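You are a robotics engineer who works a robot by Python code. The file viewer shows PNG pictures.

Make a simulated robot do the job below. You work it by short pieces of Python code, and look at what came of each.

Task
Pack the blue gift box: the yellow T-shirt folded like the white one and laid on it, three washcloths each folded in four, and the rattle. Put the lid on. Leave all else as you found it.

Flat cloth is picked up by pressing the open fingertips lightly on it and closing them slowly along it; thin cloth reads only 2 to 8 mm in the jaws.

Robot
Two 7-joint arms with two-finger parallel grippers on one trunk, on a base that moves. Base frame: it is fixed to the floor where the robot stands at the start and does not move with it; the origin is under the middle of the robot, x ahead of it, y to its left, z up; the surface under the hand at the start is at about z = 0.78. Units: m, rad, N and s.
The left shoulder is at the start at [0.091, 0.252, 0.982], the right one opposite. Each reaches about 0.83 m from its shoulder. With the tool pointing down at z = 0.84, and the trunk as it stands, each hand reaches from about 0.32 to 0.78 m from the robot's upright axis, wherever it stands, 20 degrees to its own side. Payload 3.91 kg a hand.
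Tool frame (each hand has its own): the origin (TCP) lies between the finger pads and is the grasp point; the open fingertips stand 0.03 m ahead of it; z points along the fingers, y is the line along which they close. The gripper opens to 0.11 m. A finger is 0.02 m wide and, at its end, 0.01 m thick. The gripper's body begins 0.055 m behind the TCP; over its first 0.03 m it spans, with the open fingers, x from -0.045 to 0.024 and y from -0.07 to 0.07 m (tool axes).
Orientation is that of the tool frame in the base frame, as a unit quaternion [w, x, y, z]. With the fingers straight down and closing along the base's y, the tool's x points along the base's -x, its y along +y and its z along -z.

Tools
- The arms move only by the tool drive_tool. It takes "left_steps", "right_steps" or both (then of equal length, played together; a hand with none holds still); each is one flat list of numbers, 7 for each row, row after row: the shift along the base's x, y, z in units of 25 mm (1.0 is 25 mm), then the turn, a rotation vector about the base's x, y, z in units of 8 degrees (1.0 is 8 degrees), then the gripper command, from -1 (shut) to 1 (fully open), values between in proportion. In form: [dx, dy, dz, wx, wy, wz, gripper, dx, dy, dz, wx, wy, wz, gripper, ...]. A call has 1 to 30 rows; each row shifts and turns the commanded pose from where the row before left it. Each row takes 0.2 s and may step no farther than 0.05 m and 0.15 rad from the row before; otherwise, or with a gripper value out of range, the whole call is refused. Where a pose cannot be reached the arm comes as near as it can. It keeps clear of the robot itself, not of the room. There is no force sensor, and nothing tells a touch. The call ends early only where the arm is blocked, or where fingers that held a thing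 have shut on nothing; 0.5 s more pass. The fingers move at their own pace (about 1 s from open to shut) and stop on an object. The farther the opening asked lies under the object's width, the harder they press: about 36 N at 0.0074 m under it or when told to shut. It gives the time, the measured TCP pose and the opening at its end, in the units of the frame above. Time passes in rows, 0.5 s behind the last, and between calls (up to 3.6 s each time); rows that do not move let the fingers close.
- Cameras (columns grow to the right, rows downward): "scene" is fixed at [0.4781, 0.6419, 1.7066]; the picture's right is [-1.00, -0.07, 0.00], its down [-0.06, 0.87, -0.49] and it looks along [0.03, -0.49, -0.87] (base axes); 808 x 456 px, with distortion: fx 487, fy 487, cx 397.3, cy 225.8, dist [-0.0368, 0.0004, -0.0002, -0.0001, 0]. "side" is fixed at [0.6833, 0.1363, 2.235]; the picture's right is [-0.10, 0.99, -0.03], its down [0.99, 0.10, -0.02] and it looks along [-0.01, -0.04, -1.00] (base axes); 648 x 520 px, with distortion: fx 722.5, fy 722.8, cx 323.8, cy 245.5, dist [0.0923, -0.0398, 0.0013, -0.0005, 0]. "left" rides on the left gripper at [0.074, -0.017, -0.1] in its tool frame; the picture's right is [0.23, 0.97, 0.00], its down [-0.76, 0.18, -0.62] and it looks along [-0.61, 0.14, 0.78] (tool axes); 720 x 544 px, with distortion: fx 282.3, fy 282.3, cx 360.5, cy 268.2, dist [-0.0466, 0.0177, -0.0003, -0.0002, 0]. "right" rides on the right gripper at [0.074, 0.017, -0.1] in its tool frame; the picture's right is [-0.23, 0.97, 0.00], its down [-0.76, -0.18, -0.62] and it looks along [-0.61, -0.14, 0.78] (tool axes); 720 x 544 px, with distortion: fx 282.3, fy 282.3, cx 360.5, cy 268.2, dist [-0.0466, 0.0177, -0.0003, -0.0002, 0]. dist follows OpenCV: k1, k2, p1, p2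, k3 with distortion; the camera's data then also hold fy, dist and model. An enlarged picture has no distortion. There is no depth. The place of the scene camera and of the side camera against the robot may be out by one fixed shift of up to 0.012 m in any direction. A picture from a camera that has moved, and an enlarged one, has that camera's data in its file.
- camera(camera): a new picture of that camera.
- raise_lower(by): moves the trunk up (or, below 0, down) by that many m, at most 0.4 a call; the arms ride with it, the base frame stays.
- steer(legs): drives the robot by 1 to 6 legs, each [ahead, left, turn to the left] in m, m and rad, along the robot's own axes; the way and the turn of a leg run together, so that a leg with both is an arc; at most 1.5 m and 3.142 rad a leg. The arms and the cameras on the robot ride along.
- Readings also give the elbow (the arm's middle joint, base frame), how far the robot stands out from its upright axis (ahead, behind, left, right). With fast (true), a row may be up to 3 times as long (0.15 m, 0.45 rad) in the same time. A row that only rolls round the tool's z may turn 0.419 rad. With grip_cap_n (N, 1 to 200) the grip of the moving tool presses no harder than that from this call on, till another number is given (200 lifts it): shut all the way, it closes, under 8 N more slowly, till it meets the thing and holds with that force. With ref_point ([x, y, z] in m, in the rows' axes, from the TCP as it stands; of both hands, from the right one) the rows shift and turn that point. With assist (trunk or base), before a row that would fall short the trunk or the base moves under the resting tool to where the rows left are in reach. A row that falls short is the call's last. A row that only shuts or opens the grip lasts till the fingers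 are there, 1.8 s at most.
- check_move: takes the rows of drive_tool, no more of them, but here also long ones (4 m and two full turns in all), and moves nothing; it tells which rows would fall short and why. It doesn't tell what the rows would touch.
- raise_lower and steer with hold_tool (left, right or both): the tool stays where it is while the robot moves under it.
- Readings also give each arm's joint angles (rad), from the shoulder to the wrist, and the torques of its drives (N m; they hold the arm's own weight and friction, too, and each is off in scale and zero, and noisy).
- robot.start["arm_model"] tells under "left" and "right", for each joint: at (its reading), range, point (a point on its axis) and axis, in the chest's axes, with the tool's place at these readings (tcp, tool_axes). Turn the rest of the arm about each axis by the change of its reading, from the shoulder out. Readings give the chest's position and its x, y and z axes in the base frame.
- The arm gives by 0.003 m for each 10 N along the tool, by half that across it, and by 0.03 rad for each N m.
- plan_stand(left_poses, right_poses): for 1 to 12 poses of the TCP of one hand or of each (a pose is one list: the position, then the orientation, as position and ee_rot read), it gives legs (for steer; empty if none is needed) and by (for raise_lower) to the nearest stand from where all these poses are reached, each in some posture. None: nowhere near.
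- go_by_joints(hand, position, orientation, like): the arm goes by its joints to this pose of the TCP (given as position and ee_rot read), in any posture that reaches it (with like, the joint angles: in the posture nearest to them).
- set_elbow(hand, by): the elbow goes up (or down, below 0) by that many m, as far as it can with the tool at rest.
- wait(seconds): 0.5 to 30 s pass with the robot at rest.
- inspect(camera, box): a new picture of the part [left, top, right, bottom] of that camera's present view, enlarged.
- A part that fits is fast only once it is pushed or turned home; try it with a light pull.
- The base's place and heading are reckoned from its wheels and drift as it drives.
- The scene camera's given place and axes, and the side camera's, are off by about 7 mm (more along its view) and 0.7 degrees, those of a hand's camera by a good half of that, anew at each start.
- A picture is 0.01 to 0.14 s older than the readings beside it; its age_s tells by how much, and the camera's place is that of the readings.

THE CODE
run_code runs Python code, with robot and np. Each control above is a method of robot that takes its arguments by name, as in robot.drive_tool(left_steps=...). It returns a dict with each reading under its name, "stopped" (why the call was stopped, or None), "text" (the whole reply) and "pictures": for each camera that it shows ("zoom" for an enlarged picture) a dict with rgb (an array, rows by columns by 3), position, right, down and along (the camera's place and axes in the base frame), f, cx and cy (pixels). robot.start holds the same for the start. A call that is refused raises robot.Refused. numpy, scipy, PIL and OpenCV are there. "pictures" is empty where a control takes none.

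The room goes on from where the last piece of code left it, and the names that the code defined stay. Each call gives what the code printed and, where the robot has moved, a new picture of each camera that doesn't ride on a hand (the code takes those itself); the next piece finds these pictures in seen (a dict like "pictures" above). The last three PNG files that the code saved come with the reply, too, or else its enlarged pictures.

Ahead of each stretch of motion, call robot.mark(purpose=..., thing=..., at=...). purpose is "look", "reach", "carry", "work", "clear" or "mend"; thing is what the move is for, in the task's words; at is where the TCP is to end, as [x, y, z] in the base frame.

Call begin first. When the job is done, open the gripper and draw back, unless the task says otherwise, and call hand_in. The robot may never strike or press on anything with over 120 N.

Request:
begin()

```text
The code runs in /workdir/runs/start0.
clock: 0.0
left_position: [0.3913, 0.1795, 0.9754]
left_ee_rot: [0.002, 0.001, 1.0, 0.0]
left_grip_width: 0.11
left_joint angles: [2.677, 0.805, -1.475, 2.149, 2.08, -1.744, 1.403]
left_joint torques: [13.06, -2.24, 6.05, -3.02, 0.05, 0.14, 0.1]
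left_elbow: [0.316, 0.4712, 1.098]
right_position: [0.4096, -0.1442, 1.0042]
right_ee_rot: [-0.003, 0.002, 1.0, 0.002]
right_grip_width: 0.11
right_joint angles: [2.704, 0.667, -1.459, 1.997, -1.03, 1.772, -1.73]
right_joint torques: [14.51, -1.49, 7.45, -2.8, 0.15, -0.06, 0.06]
right_elbow: [0.3372, -0.435, 1.117]
trunk travel left (down, up): [-0.241, 0.274]
robot x, y, heading: [0.003, -0.0015, -0.0]
stands out: [0.45, 0.32, 0.54, 0.5]
chest position: [0.0754, -0.0, 0.994]
chest axes: [[0.8017, 0.0, -0.5977], [0.0, 1.0, 0.0], [0.5977, 0.0, 0.8017]]
at 0 s; pictures: scene, side
```

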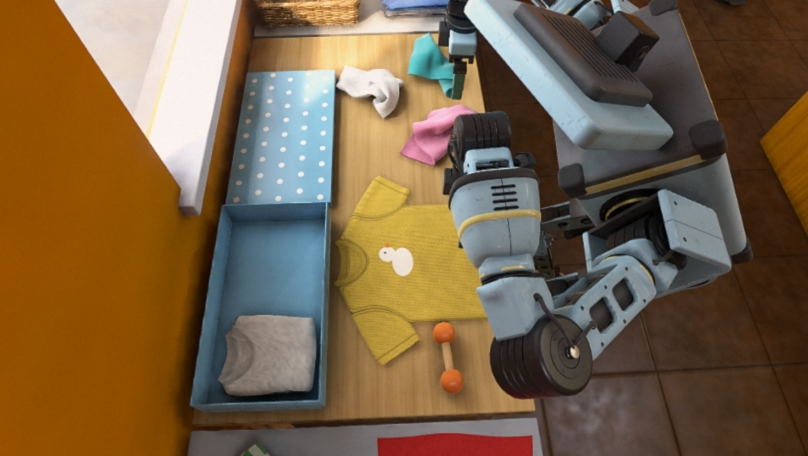

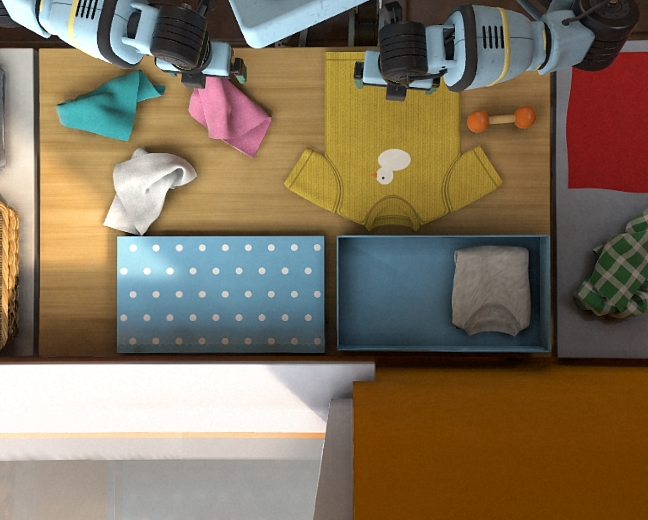

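```python
import numpy as np, cv2, json
from PIL import Image
print(robot.start.keys())
print(json.dumps(robot.start['arm_model'],default=str))
for k,p in robot.start['pictures'].items():
    print(k,{a:b for a,b in p.items() if a!='rgb'})
def save(p,name,scale=1):
    im=Image.fromarray(p['rgb'] if isinstance(p,dict) else p)
    if scale!=1: im=im.resize((int(im.width*scale),int(im.height*scale)),Image.LANCZOS)
    im.save(name)
r=robot.inspect(camera='side',box=[270,30,570,370]); print(r['text']); z1=r['pictures']['zoom']; print({a:b for a,b in z1.items() if a!='rgb'}, z1['rgb'].shape); save(z1,'z1.png')
r=robot.inspect(camera='side',box=[30,30,330,370]); z2=r['pictures']['zoom']; save(z2,'z2.png')
r=robot.inspect(camera='scene',box=[180,180,360,420]); z3=r['pictures']['zoom']; save(z3,'z3.png')
```

```text
dict_keys(['stopped', 'text', 'clock', 'left_position', 'left_ee_rot', 'left_grip_width', 'left_joint angles', 'left_joint torques', 'left_elbow', 'right_position', 'right_ee_rot', 'right_grip_width', 'right_joint angles', 'right_joint torques', 'right_elbow', 'trunk travel left (down, up)', 'robot x, y, heading', 'stands out', 'chest position', 'chest axes', 'pictures', 'arm_model'])
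{"left": {"at": [2.67786, 0.80425, -1.47463, 2.1485, 2.08113, -1.74289, 1.40272], "range": [[-1.15192, 2.96706], [-0.40143, 2.56563], [-2.56563, 2.56563], [0.03491, 2.51327], [-2.86234, 2.86234], [-2.00713, 2.00713], [-3.00197, 3.00197]], "point": [[0.02, 0.182, 0.0], [0.02, 0.252, 0.0], [0.051, 0.3239, 0.0619], [0.1303, 0.471, 0.227], [0.1446, 0.3823, 0.2768], [0.1503, 0.1793, 0.3258], [0.1833, 0.1793, 0.2818]], "axis": [[0.0, -1.0, 0.0], [-0.8944, 0.0, 0.4473], [-0.3102, -0.7203, -0.6204], [0.9212, -0.0666, -0.3833], [-0.0273, 0.9718, -0.2344], [-0.7887, -0.165, -0.5922], [-0.6004, -0.0001, 0.7997]], "slides": [false, false, false, false, false, false, false], "tcp": [0.2644, 0.1793, 0.1739], "tool_axes": [[-0.7997, 0.0024, -0.6004], [0.0018, 1.0, 0.0015], [0.6004, 0.0001, -0.7997]]}, "right": {"at": [2.70352, 0.66724, -1.45822, 1.99648, -1.03062, 1.77168, -1.72945], "range": [[-1.15192, 2.96706], [-0.40143, 2.56563], [-2.56563, 2.56563], [0.03491, 2.51327], [-2.86234, 2.86234], [-2.00713, 2.00713], [-3.00197, 3.00197]], "point": [[0.02, -0.182, 0.0], [0.02, -0.252, 0.0], [0.0533, -0.3138, 0.071], [0.1357, -0.4346, 0.2549], [0.1475, -0.3468, 0.307], [0.149, -0.1449, 0.3607], [0.1816, -0.1447, 0.3164]], "axis": [[0.0, -1.0, 0.0], [0.9056, 0.0, -0.4242], [0.3332, -0.6189, 0.7113], [-0.9293, -0.0882, 0.3585], [0.0073, 0.9664, 0.2569], [-0.7946, 0.1616, -0.5853], [0.5935, 0.0029, -0.8049]], "slides": [false, false, false, false, false, false, false], "tcp": [0.2617, -0.1443, 0.2078], "tool_axes": [[-0.8049, 0.0037, -0.5934], [0.0012, 1.0, 0.0045], [0.5935, 0.0029, -0.8049]]}}
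scene {'position': array([0.4781, 0.6419, 1.7066]), 'right': array([-0.9977, -0.0672,  0.    ]), 'down': array([-0.0584,  0.8676, -0.4938]), 'along': array([ 0.0332, -0.4927, -0.8696]), 'f': 487.0, 'cx': 397.3, 'cy': 225.8, 'fy': 487.0, 'dist': array([-0.0368,  0.0004, -0.0002, -0.0001,  0.    ]), 'model': 'radial', 'age_s': 0.072}
right {'position': array([ 0.3374, -0.1274,  1.1042]), 'right': array([0.2309, 0.973 , 0.0022]), 'down': array([ 0.764 , -0.1827,  0.6188]), 'along': array([ 0.6025, -0.1412, -0.7855]), 'f': 282.3, 'cx': 360.5, 'cy': 268.2, 'fy': 282.3, 'dist': array([-0.0466,  0.0177, -0.0003, -0.0002,  0.    ]), 'model': 'radial', 'age_s': 0.073}
left {'position': array([0.318 , 0.1622, 1.0759]), 'right': array([-2.247e-01,  9.744e-01, -3.000e-04]), 'down': array([0.7597, 0.1753, 0.6263]), 'along': array([ 0.6103,  0.1405, -0.7796]), 'f': 282.3, 'cx': 360.5, 'cy': 268.2, 'fy': 282.3, 'dist': array([-0.0466,  0.0177, -0.0003, -0.0002,  0.    ]), 'model': 'radial', 'age_s': 0.079}
side {'position': array([0.6833, 0.1363, 2.235 ]), 'right': array([-0.1015,  0.9943, -0.034 ]), 'down': array([ 0.9947,  0.101 , -0.017 ]), 'along': array([-0.0135, -0.0355, -0.9993]), 'f': 722.5, 'cx': 323.8, 'cy': 245.5, 'fy': 722.8, 'dist': array([ 0.0923, -0.0398,  0.0013, -0.0005,  0.    ]), 'model': 'radial', 'age_s': 0.069}
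1.54 times; it has an f, cx and cy of its own
{'position': array([0.6833, 0.1363, 2.235 ]), 'right': array([-0.1015,  0.9943, -0.034 ]), 'down': array([ 0.9947,  0.101 , -0.017 ]), 'along': array([-0.0135, -0.0355, -0.9993]), 'f': 1111.5, 'cx': 177.7, 'cy': 329.0, 'age_s': 0.069} (520, 648, 3)
at 0 s; pictures: z1.png, z2.png, z3.png
```

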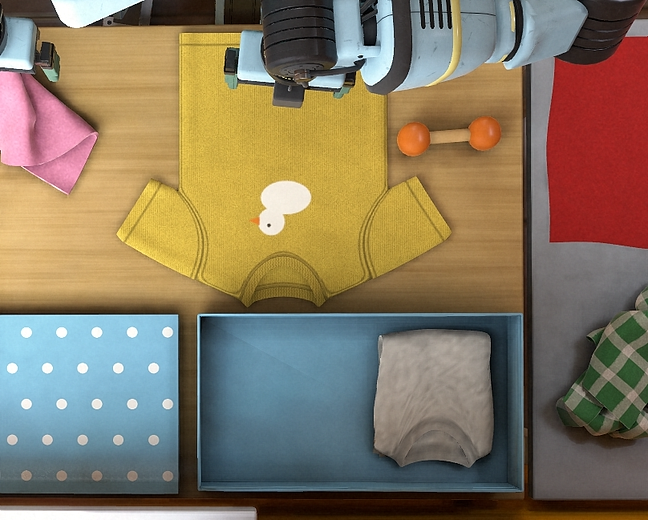

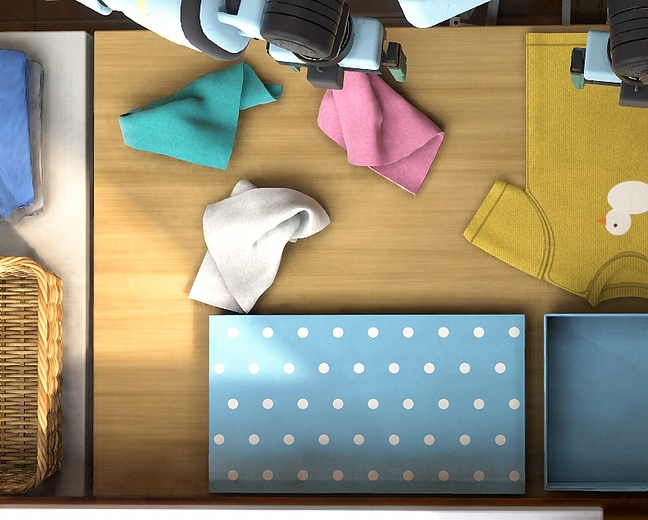

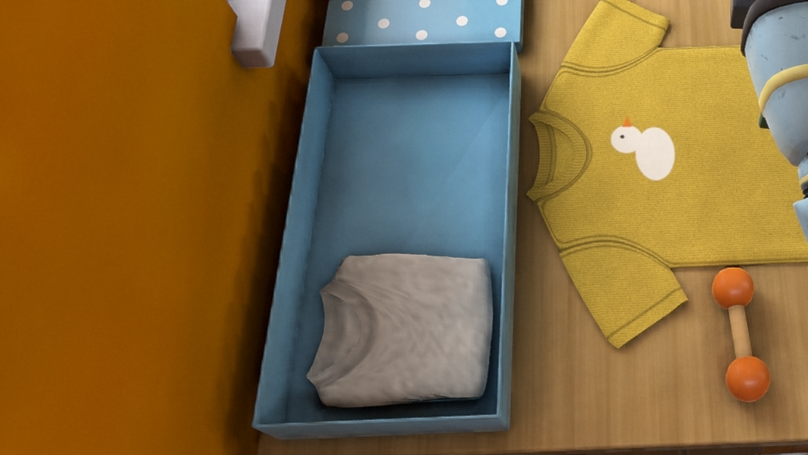

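```python
L0=robot.camera(camera='left')['pictures']['left']; R0=robot.camera(camera='right')['pictures']['right']
save(L0,'L0.png',1.5); save(R0,'R0.png',1.5)
for p in (L0,R0): print({a:b for a,b in p.items() if a!='rgb'})
```

```text
{'position': array([0.318 , 0.1622, 1.0759]), 'right': array([-2.247e-01,  9.744e-01, -3.000e-04]), 'down': array([0.7597, 0.1753, 0.6263]), 'along': array([ 0.6103,  0.1405, -0.7796]), 'f': 282.3, 'cx': 360.5, 'cy': 268.2, 'fy': 282.3, 'dist': array([-0.0466,  0.0177, -0.0003, -0.0002,  0.    ]), 'model': 'radial', 'age_s': 0.079}
{'position': array([ 0.3374, -0.1274,  1.1042]), 'right': array([0.2309, 0.973 , 0.0022]), 'down': array([ 0.764 , -0.1827,  0.6188]), 'along': array([ 0.6025, -0.1412, -0.7855]), 'f': 282.3, 'cx': 360.5, 'cy': 268.2, 'fy': 282.3, 'dist': array([-0.0466,  0.0177, -0.0003, -0.0002,  0.    ]), 'model': 'radial', 'age_s': 0.073}
at 0 s; pictures: L0.png, R0.png
```

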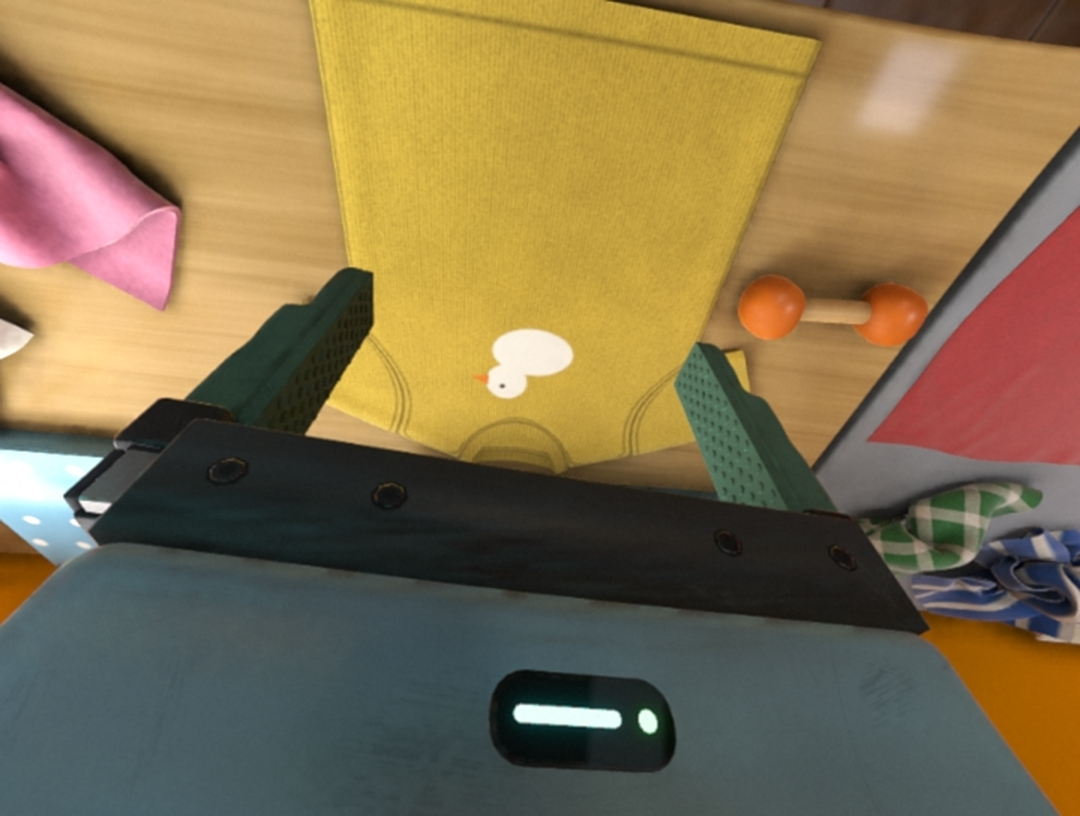

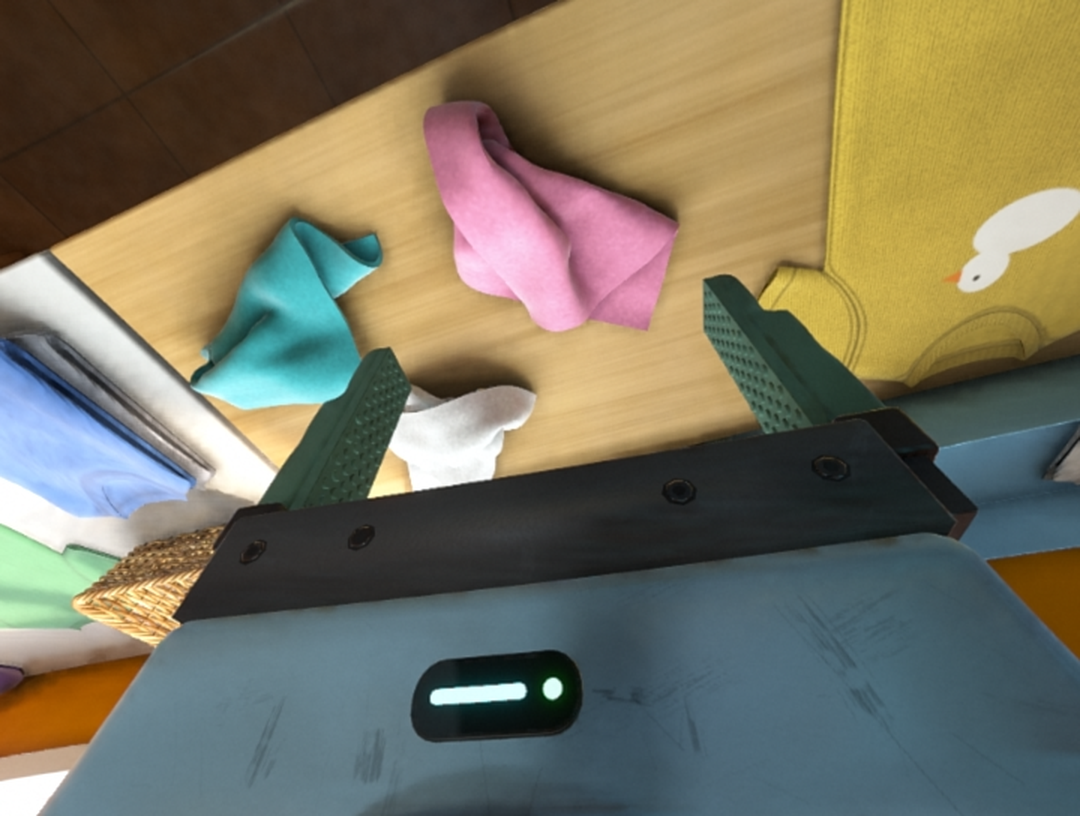

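```python
def Kd(p):
    K=np.array([[p['f'],0,p['cx']],[0,p.get('fy',p['f']),p['cy']],[0,0,1.]])
    return K,np.array(p.get('dist',np.zeros(5)),float)
def Rm(p):
    M=np.array([p['right'],p['down'],p['along']],float)
    u,s,vt=np.linalg.svd(M); return u@vt
def ray(p,u,v):
    K,d=Kd(p); n=cv2.undistortPoints(np.array([[[u,v]]],float),K,d)[0,0]
    r=Rm(p).T@np.array([n[0],n[1],1]); return np.array(p['position'],float),r/np.linalg.norm(r)
def hit(p,u,v,z=0.78):
    o,r=ray(p,u,v); return o+r*(z-o[2])/r[2]
def proj(p,P):
    P=np.atleast_2d(np.array(P,float)); K,d=Kd(p)
    c=(P-np.array(p['position']))@Rm(p).T
    x=c[:,0]/c[:,2]; y=c[:,1]/c[:,2]; r2=x*x+y*y
    k=1+d[0]*r2+d[1]*r2*r2
    xd=x*k+2*d[2]*x*y+d[3]*(r2+2*x*x); yd=y*k+d[2]*(r2+2*y*y)+2*d[3]*x*y
    o=np.stack([K[0,0]*xd+K[0,2],K[1,1]*yd+K[1,2]],1); o[c[:,2]<=0]=-1e4
    return o
def tri(*obs):
    A=np.zeros((3,3));b=np.zeros(3)
    rs=[ray(*o) for o in obs]
    for o,r in rs:
        M=np.eye(3)-np.outer(r,r);A+=M;b+=M@o
    P=np.linalg.solve(A,b)
    return P,[float(np.linalg.norm(np.cross(P-o,r))) for o,r in rs]
def ortho(p,x0,x1,y0,y1,z=0.78,res=0.0005,grid=0.05,name=None):
    # picture: right=+y, down=+x (like side)
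    xs=np.arange(x0,x1,res); ys=np.arange(y0,y1,res)
    Y,X=np.meshgrid(ys,xs); P=np.stack([X.ravel(),Y.ravel(),np.full(X.size,z)],1)
    uv=proj(p,P).astype(np.float32)
    im=cv2.remap(p['rgb'],uv[:,0].reshape(X.shape),uv[:,1].reshape(X.shape),cv2.INTER_CUBIC).copy()
    if grid:
        ov=im.copy()
        for x in np.arange(np.ceil(x0/grid-1e-6)*grid,x1,grid):
            r=int(round((x-x0)/res)); cv2.line(ov,(0,r),(im.shape[1],r),(0,0,0),1)
        for y in np.arange(np.ceil(y0/grid-1e-6)*grid,y1,grid):
            c=int(round((y-y0)/res)); cv2.line(ov,(c,0),(c,im.shape[0]),(0,0,0),1)
        im=cv2.addWeighted(ov,0.3,im,0.7,0)
        for x in np.arange(np.ceil(x0/grid-1e-6)*grid,x1,grid):
            r=int(round((x-x0)/res)); cv2.putText(im,'%.2f'%x,(2,r-2),0,0.4,(255,0,0),1,cv2.LINE_AA)
        for y in np.arange(np.ceil(y0/grid-1e-6)*grid,y1,grid):
            c=int(round((y-y0)/res)); cv2.putText(im,'%.2f'%y,(c+2,12),0,0.4,(255,0,0),1,cv2.LINE_AA)
    if name: save(im,name)
    return im
def zoom(cam,box):
    return robot.inspect(camera=cam,box=[int(b) for b in box])['pictures']['zoom']
S0=robot.start['pictures']
ortho(S0['side'],0.2,1.0,-0.6,0.65,res=0.001,name='o.png')
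za=zoom('side',[435,235,560,345]); save(za,'za.png',1.5)
zb=zoom('scene',[185,305,335,415]); save(zb,'zb.png',1.5)
```

```text
at 0 s; pictures: o.png, za.png, zb.png
```

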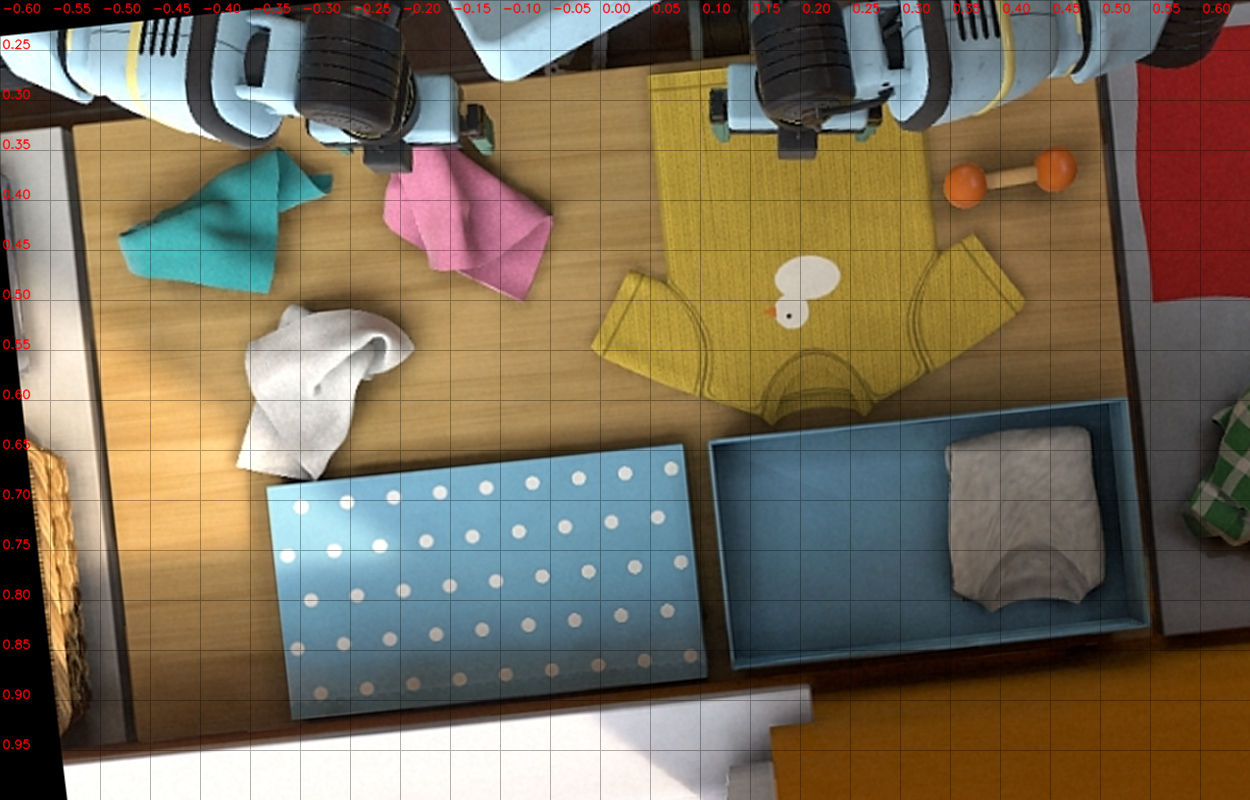

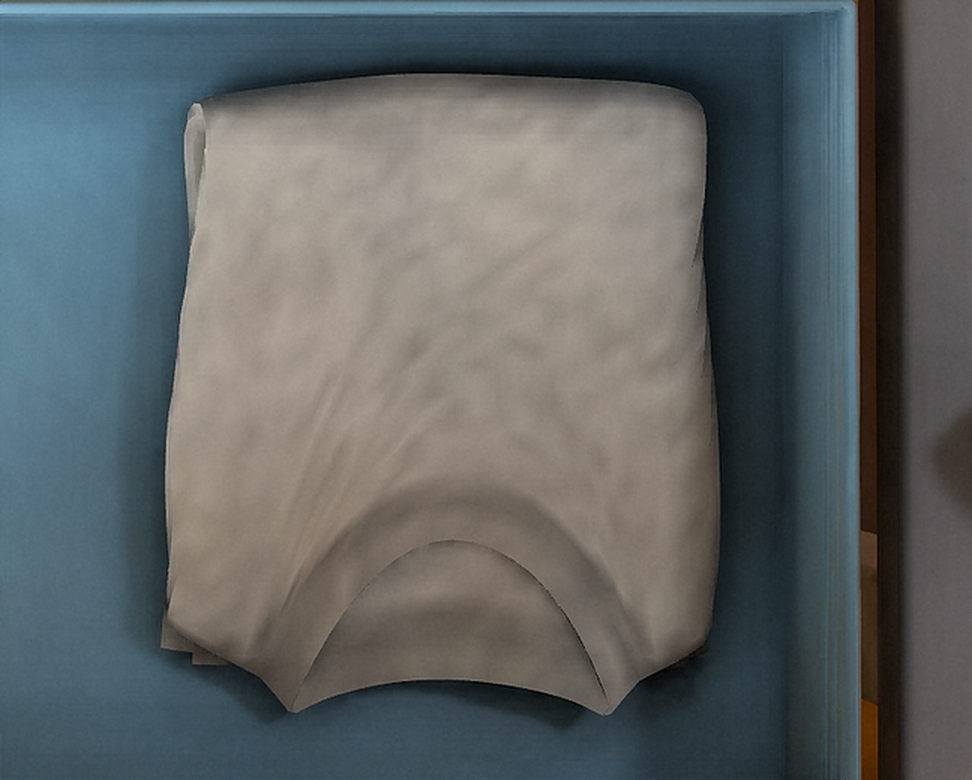

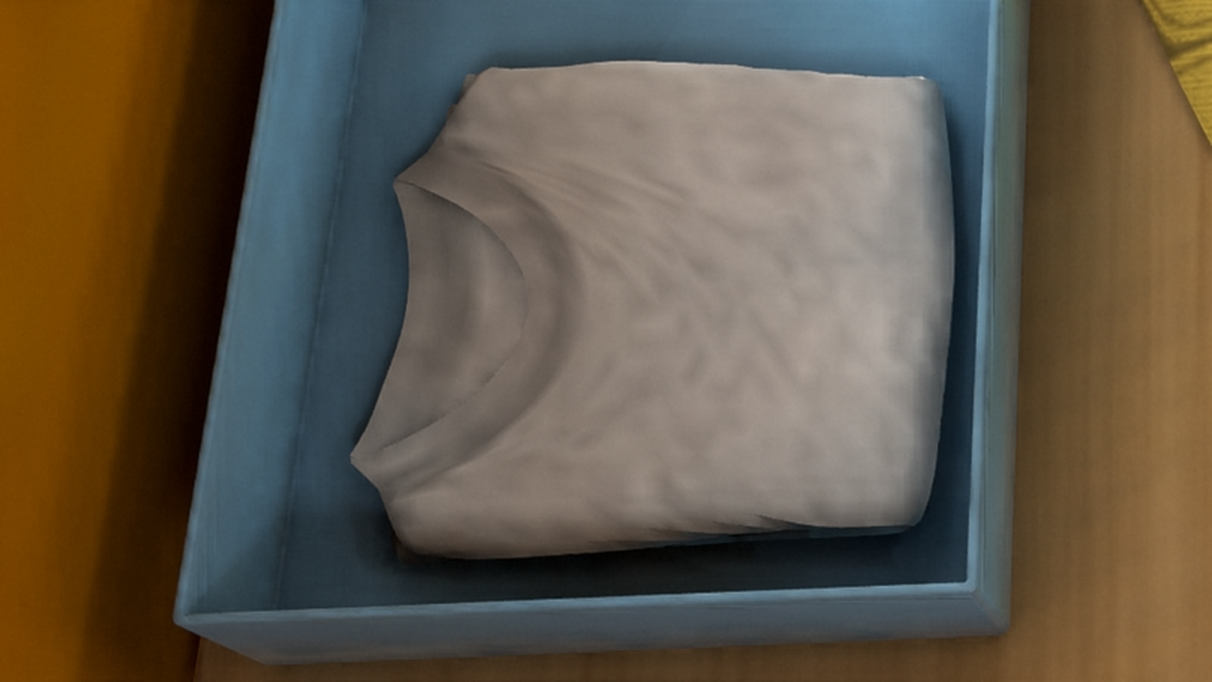

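```python
a=ortho(L0,0.22,0.68,-0.1,0.55,res=0.001)
b=ortho(R0,0.22,0.68,-0.1,0.55,res=0.001)
zs=zoom('side',[270,30,570,270]); zc=zoom('scene',[310,160,560,420])
c=ortho(zs,0.22,0.68,-0.1,0.55,res=0.001)
d=ortho(zc,0.22,0.68,-0.1,0.55,res=0.001)
save(np.vstack([np.hstack([a,b]),np.hstack([c,d])]),'o.png')
zd=zoom('side',[345,130,445,240]); save(zd,'zd.png',1.5)
ze=zoom('scene',[200,40,400,240]); save(ze,'ze.png',1.5)
```

```text
at 0 s; pictures: o.png, zd.png, ze.png
```

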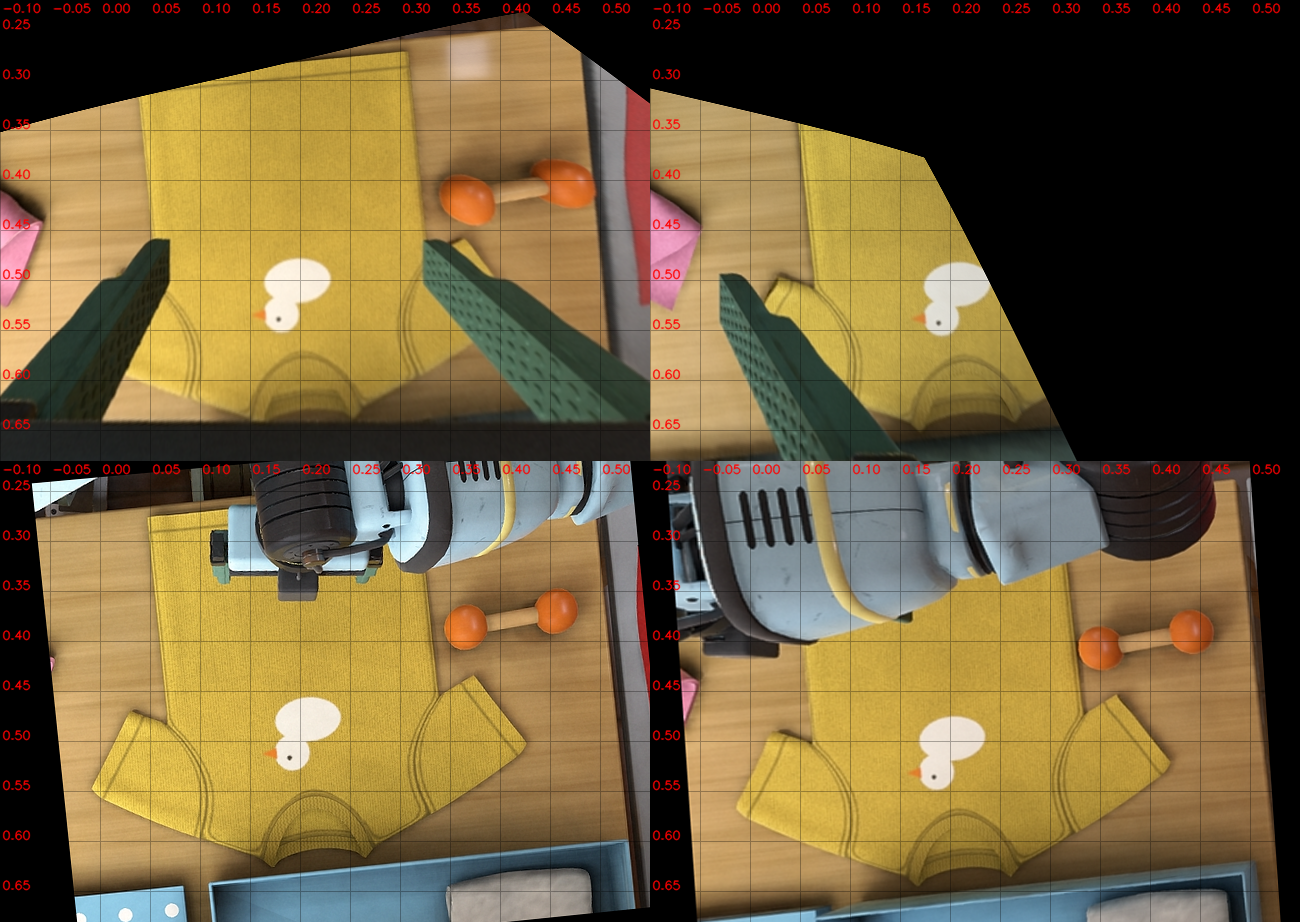

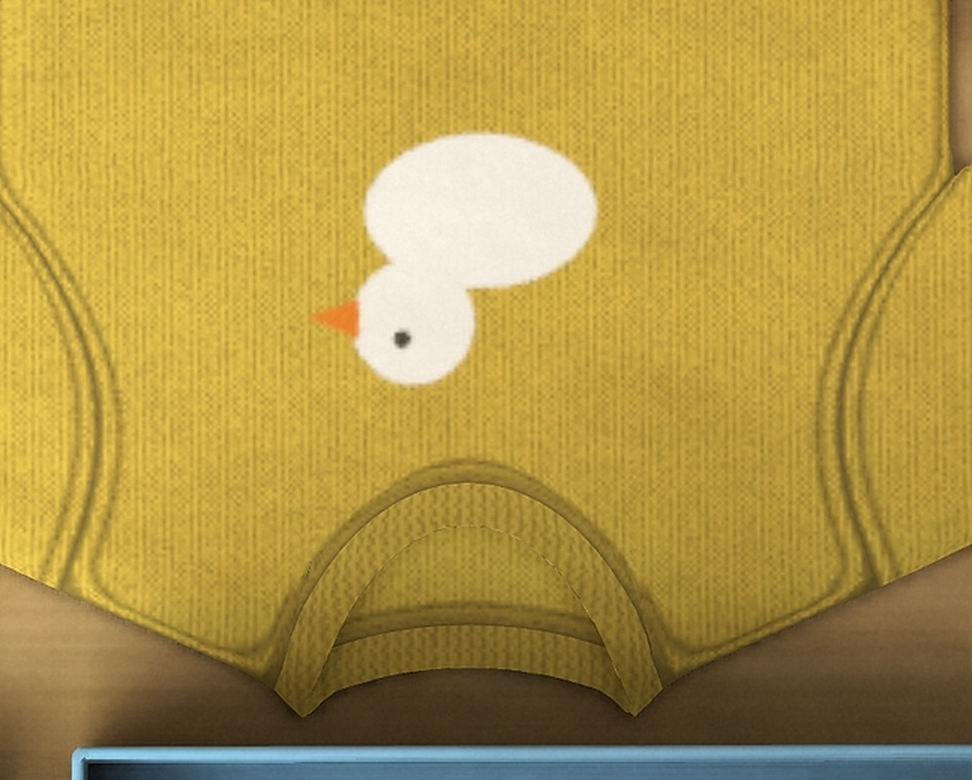

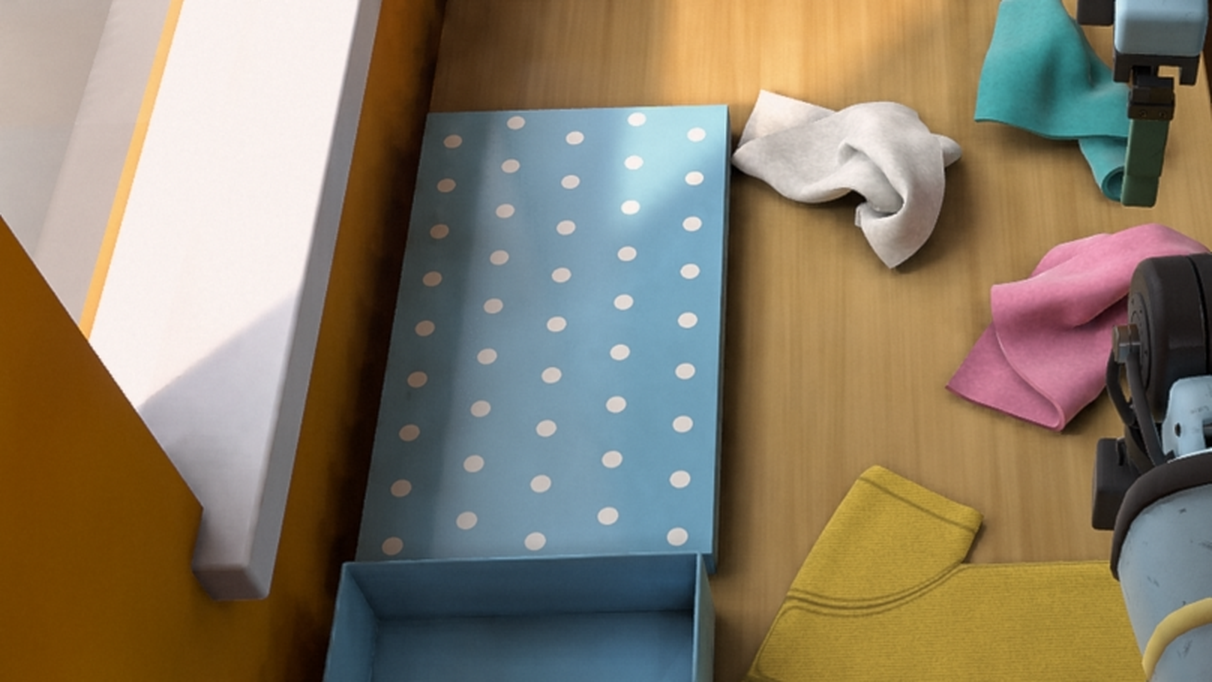

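```python
def patches(items,half=0.012,res=0.0001,name='p.png',cols=5):
    # items: (pic, xyz, label)
    ims=[]
    for p,P,lab in items:
        uv=proj(p,P)[0]; 
        s=np.linalg.norm(np.array(P)-p['position'])/p['f']
        h=half/s; sc=120/h
        M=np.array([[sc,0,120-sc*uv[0]],[0,sc,120-sc*uv[1]]])
        im=cv2.warpAffine(p['rgb'],M,(240,240),flags=cv2.INTER_CUBIC)
        for d in ((0,1),(1,0),(0,-1),(-1,0)):
            cv2.line(im,(120+6*d[0],120+6*d[1]),(120+18*d[0],120+18*d[1]),(255,0,0),1)
        cv2.putText(im,'%s %.1f,%.1f x%.1f'%(lab,uv[0],uv[1],sc),(2,12),0,0.4,(255,0,255),1,cv2.LINE_AA)
        ims.append(im)
    while len(ims)%cols: ims.append(np.zeros((240,240,3),np.uint8))
    save(np.vstack([np.hstack(ims[i:i+cols]) for i in range(0,len(ims),cols)]),name)
def ppx(items,h=8,name='p.png',cols=5):
    ims=[]
    for it in items:
        p,uv,lab=it[:3]; hh=it[3] if len(it)>3 else h
        sc=120/hh
        M=np.array([[sc,0,120-sc*uv[0]],[0,sc,120-sc*uv[1]]])
        im=cv2.warpAffine(p['rgb'],M,(240,240),flags=cv2.INTER_CUBIC)
        for d in ((0,1),(1,0),(0,-1),(-1,0)):
            cv2.line(im,(120+6*d[0],120+6*d[1]),(120+18*d[0],120+18*d[1]),(255,0,0),1)
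        cv2.putText(im,'%s %.1f,%.1f x%.1f'%(lab,uv[0],uv[1],sc),(2,12),0,0.4,(255,0,255),1,cv2.LINE_AA)
        ims.append(im)
    while len(ims)%cols: ims.append(np.zeros((240,240,3),np.uint8))
    save(np.vstack([np.hstack(ims[i:i+cols]) for i in range(0,len(ims),cols)]),name)
def mosaic(cam,box,k=3):
    # hi-res undistorted mosaic out of zooms
    base=S0[cam]; H,W=base['rgb'].shape[:2]
    x0,y0,x1,y1=box; f=base['f']*k
    out=dict(position=base['position'],right=base['right'],down=base['down'],along=base['along'],f=f,cx=(base['cx']-x0)*k,cy=(base['cy']-y0)*k,cam=cam)
    w=int((x1-x0)*k);h=int((y1-y0)*k); img=np.zeros((h,w,3),np.uint8)
    tw,th=W/k,H/k
    nx=int(np.ceil((x1-x0)/(tw*0.93)));ny=int(np.ceil((y1-y0)/(th*0.93)))
    for cxp in np.linspace(x0+tw/2*0.95,x1-tw/2*0.95,nx) if nx>1 else [(x0+x1)/2]:
        for cyp in np.linspace(y0+th/2*0.95,y1-th/2*0.95,ny) if ny>1 else [(y0+y1)/2]:
            a=min(max(cxp-tw/2,0),W-tw);b=min(max(cyp-th/2,0),H-th)
            z=zoom(cam,[a,b,a+tw,b+th]); s=f/z['f']
            M=np.array([[s,0,out['cx']-s*z['cx']],[0,s,out['cy']-s*z['cy']]])
            wi=cv2.warpAffine(z['rgb'],M,(w,h),flags=cv2.INTER_CUBIC)
            m=cv2.warpAffine(np.ones(z['rgb'].shape[:2],np.uint8),M,(w,h),flags=cv2.INTER_NEAREST)
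            m=cv2.erode(m,np.ones((5,5),np.uint8))>0
            img[m]=wi[m]
    out['rgb']=img; return out
MS=mosaic('side',[20,30,600,420],2.5); save(MS,'ms.png')
MC=mosaic('scene',[170,10,560,445],2.5); save(MC,'mc.png')
print(MS['rgb'].shape,MC['rgb'].shape)
```

```text
(975, 1450, 3) (1087, 975, 3)
at 0 s; pictures: ms.png, mc.png
```

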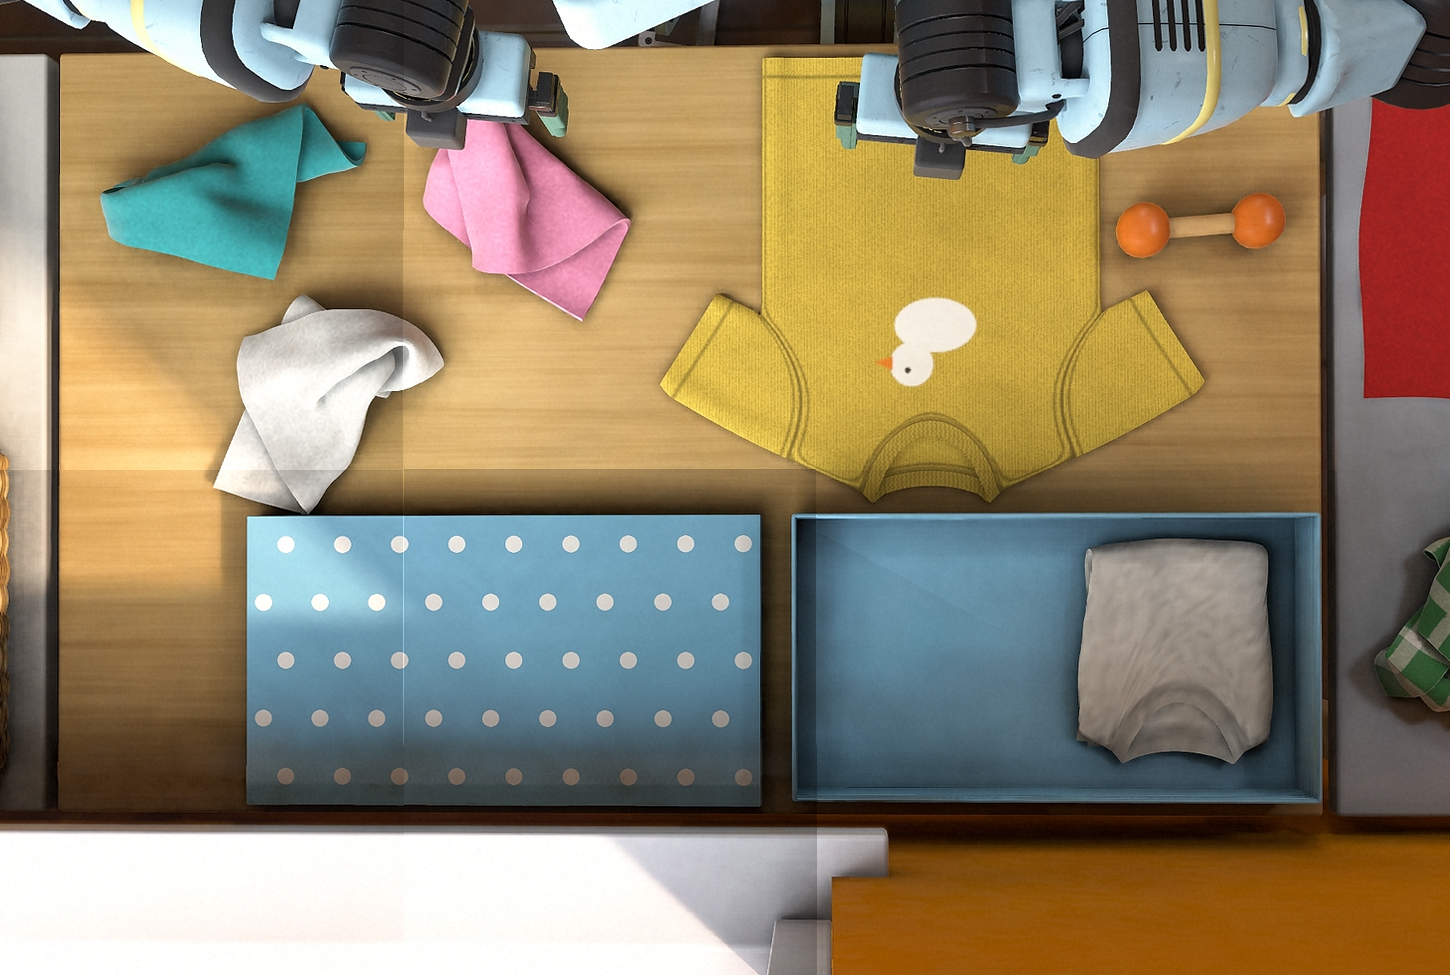

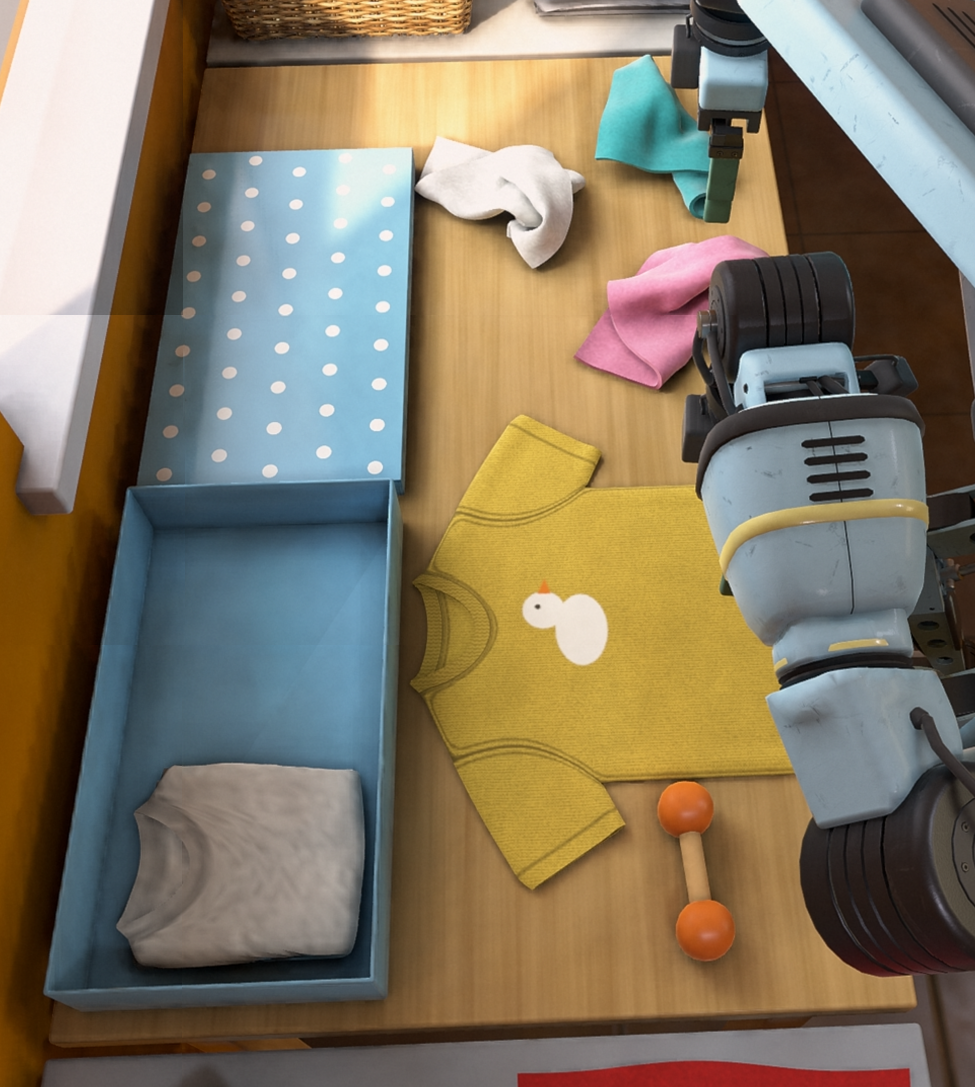

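```python
from scipy.optimize import least_squares
from scipy.spatial.transform import Rotation as Rot
F={
'eye':dict(S=(907.5,370),C=(537.5,606.5),L=(502,386),R=(975,278)),
'beak':dict(S=(875.5,361.5),C=(544,578.5),L=(471.5,377.5),R=(942,280)),
'colR':dict(S=(873,503),C=(412.5,582),R=(908,388)),
'colL':dict(S=(993,503),C=(410,682)),
'slRl':dict(S=(721,292),C=(602,449),R=(778,267)),
'slLl':dict(S=(1147,290),C=(626,825),L=(744,350)),
'slRt':dict(S=(660,384),C=(522,414)),
'slLt':dict(S=(1205,382),C=(533,890)),
'pink':dict(S=(582,320),C=(574,356),L=(165,310),R=(647,330)),
'teal':dict(S=(275,280),C=(595,158)),
'wh1':dict(S=(214,488),C=(438,136)),
'wh2':dict(S=(444,366),C=(534,268),R=(536,394),L=(33,335)),
'b1':dict(S=(1142.5,229.5),C=(685.5,808.5),L=(772,307)),
'b2':dict(S=(1258.5,220.5),C=(705.5,930),L=(892,314)),
'lidNR':dict(S=(247,516),C=(411.5,148)),'lidFR':dict(S=(247,804),C=(190,154)),
'd1':dict(S=(286,544),C=(389,169)),'d2':dict(S=(743,544),C=(375.5,467.5)),'d3':dict(S=(286,776),C=(209,175)),'d4':dict(S=(743,776),C=(164,474)),
'bxNR':dict(S=(792,514),C=(398,480)),'bxFR':dict(S=(792,800),C=(127,487)),'bxFL':dict(S=(1321,802),C=(44,991)),
'tabNR':dict(S=(61,54),R=(53,249)),
}
for f in F.values():
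    for k in 'LR':
        if k in f: f[k]=((f[k][0]+0.5)/1.5-0.5,(f[k][1]+0.5)/1.5-0.5)
cams0=dict(S=MS,C=MC,L=L0,R=R0)
def adj(p,d):
    q=dict(p); M=Rm(p)@Rot.from_rotvec(d[3:6]).as_matrix().T
    q['position']=np.array(p['position'])+d[:3]; q['right'],q['down'],q['along']=M; return q
names=list(F); P0=np.array([tri(*[(cams0[k],*uv) for k,uv in F[n].items()])[0] for n in names])
flat=['eye','beak','colR','colL','slRl','slLl','slRt','slLt']; lidn=['lidNR','lidFR','d1','d2','d3','d4']; bxn=['bxNR','bxFR','bxFL']
def res(x):
    D=x[:24].reshape(4,6); P=x[27:].reshape(-1,3); r=[]
    cs={k:adj(cams0[k],D[i]) for i,k in enumerate('SCLR')}
    for i,k in enumerate('SCLR'):
        r+=list(D[i,:3]/(0.009 if k in 'SC' else 0.004))+list(D[i,3:]/(0.009 if k in 'SC' else 0.006))
    for n,p in zip(names,P):
        for k,uv in F[n].items(): r+=list((proj(cs[k],p)[0]-uv)/(1.0 if k in 'SC' else 0.8))
        if n in flat: r.append((p[2]-x[24])/0.001)
        if n in lidn: r.append((p[2]-x[25])/0.0003)
        if n in bxn: r.append((p[2]-x[26])/0.0005)
    r.append((x[24]-0.783)/0.005)
    return np.array(r)
sol=least_squares(res,np.r_[np.zeros(24),0.78,0.81,0.85,P0.ravel()],loss='soft_l1')
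np.set_printoptions(precision=4,suppress=True,linewidth=150)
D=sol.x[:24].reshape(4,6); print(D,sol.x[24:27],np.sqrt(np.mean(sol.fun**2)))
PP=dict(zip(names,sol.x[27:].reshape(-1,3)))
for n in names: print(n,PP[n])
CAL={'side':D[0].copy(),'scene':D[1].copy()}
```

```text
[[ 0.0093 -0.0021 -0.0015 -0.0038 -0.0077  0.0016]
 [ 0.0021 -0.0018 -0.0039 -0.0029 -0.0014 -0.0013]
 [ 0.0014  0.0024 -0.0021 -0.0006 -0.0002  0.0043]
 [-0.0046 -0.0014  0.0035 -0.0077  0.0001 -0.0008]] [0.7834 0.8036 0.8467] 0.7212726670545452
eye [0.5373 0.1816 0.783 ]
beak [0.5333 0.1553 0.7836]
colR [0.6464 0.1645 0.7823]
colL [0.6362 0.259  0.7838]
slRl [0.491  0.023  0.7845]
slLl [0.4553 0.3644 0.7836]
slRt [ 0.568  -0.0155  0.7831]
slLt [0.5229 0.4179 0.783 ]
pink [ 0.5236 -0.0831  0.7853]
teal [ 0.5176 -0.3306  0.8022]
wh1 [ 0.6882 -0.3671  0.7885]
wh2 [ 0.5707 -0.1917  0.7851]
b1 [0.4109 0.3538 0.8008]
b2 [0.395  0.4428 0.8009]
lidNR [ 0.7087 -0.3324  0.8035]
lidFR [ 0.9376 -0.3082  0.8035]
d1 [ 0.7277 -0.299   0.8036]
d2 [0.6896 0.0653 0.8036]
d3 [ 0.9118 -0.2793  0.8035]
d4 [0.873  0.0842 0.8036]
bxNR [0.6618 0.1029 0.8465]
bxFR [0.8819 0.1252 0.8467]
bxFL [0.8398 0.5224 0.8468]
tabNR [ 0.3467 -0.5362  0.7749]
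at 0 s; pictures: none, as the robot has not moved
```

```python
TH=np.radians(6.0)
RT=np.array([[np.cos(TH),-np.sin(TH),0],[np.sin(TH),np.cos(TH),0],[0,0,1]])  # table->base
def T2B(p): return RT@np.array(p,float)
def B2T(p): return RT.T@np.array(p,float)
def tf(p,cam):
    "picture with calibrated pose, in table axes"
    q=adj(p,CAL[cam]) if cam in CAL else dict(p)
    q=dict(q)
    for k in ('position','right','down','along'): q[k]=B2T(q[k])
    return q
for n in names: print(n,B2T(PP[n]))
mS=tf(MS,'side'); mC=tf(MC,'scene')
ortho(mS,0.26,0.95,-0.6,0.5,z=0.783,res=0.0008,name='o.png')
print('white',[hit(mS,*uv,z=0.80) for uv in [(1087,548),(1268,545),(1078,735),(1272,720),(1122,763),(1237,765),(1180,540)]])
print('hem',hit(mS,763,58,0.783),hit(tf(adj(L0,D[2]),'x'),822/1.5,41/1.5,0.783), 'edge',hit(mS,740,46,0.78))
print('sill',B2T(tri((adj(MS,D[0]),888,828),(adj(MC,D[1]),57,492))[0]))
save(zoom('scene',[480,60,808,456]),'zz.png',1.5)
```

```text
eye [0.5534 0.1244 0.783 ]
beak [0.5466 0.0987 0.7836]
colR [0.66   0.0961 0.7823]
colL [0.6598 0.1911 0.7838]
slRl [ 0.4907 -0.0284  0.7845]
slLl [0.4909 0.3149 0.7836]
slRt [ 0.5632 -0.0747  0.7831]
slLt [0.5637 0.3609 0.783 ]
pink [ 0.512  -0.1373  0.7853]
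teal [ 0.4802 -0.3829  0.8022]
wh1 [ 0.646  -0.437   0.7885]
wh2 [ 0.5475 -0.2503  0.7851]
b1 [0.4456 0.3089 0.8008]
b2 [0.4391 0.3991 0.8009]
lidNR [ 0.67   -0.4047  0.8035]
lidFR [ 0.9002 -0.4045  0.8035]
d1 [ 0.6925 -0.3735  0.8036]
d2 [ 0.6926 -0.0072  0.8036]
d3 [ 0.8776 -0.3731  0.8035]
d4 [ 0.877  -0.0075  0.8036]
bxNR [0.6689 0.0331 0.8465]
bxFR [0.8901 0.0324 0.8467]
bxFL [0.8898 0.4317 0.8468]
tabNR [ 0.2887 -0.5695  0.7749]
white [array([0.6965, 0.2643, 0.8   ]), array([0.6944, 0.4056, 0.8   ]), array([0.8439, 0.2567, 0.8   ]), array([0.8318, 0.4081, 0.8   ]), array([0.8658, 0.2911, 0.8   ]), array([0.8671, 0.3807, 0.8   ]), array([0.6903, 0.337 , 0.8   ])]
hem [0.3012 0.0086 0.783 ] [0.3032 0.2769 0.783 ] edge [ 0.2904 -0.0101  0.78  ]
sill [0.8964 0.103  0.9529]
at 0 s; pictures: o.png, zz.png
```

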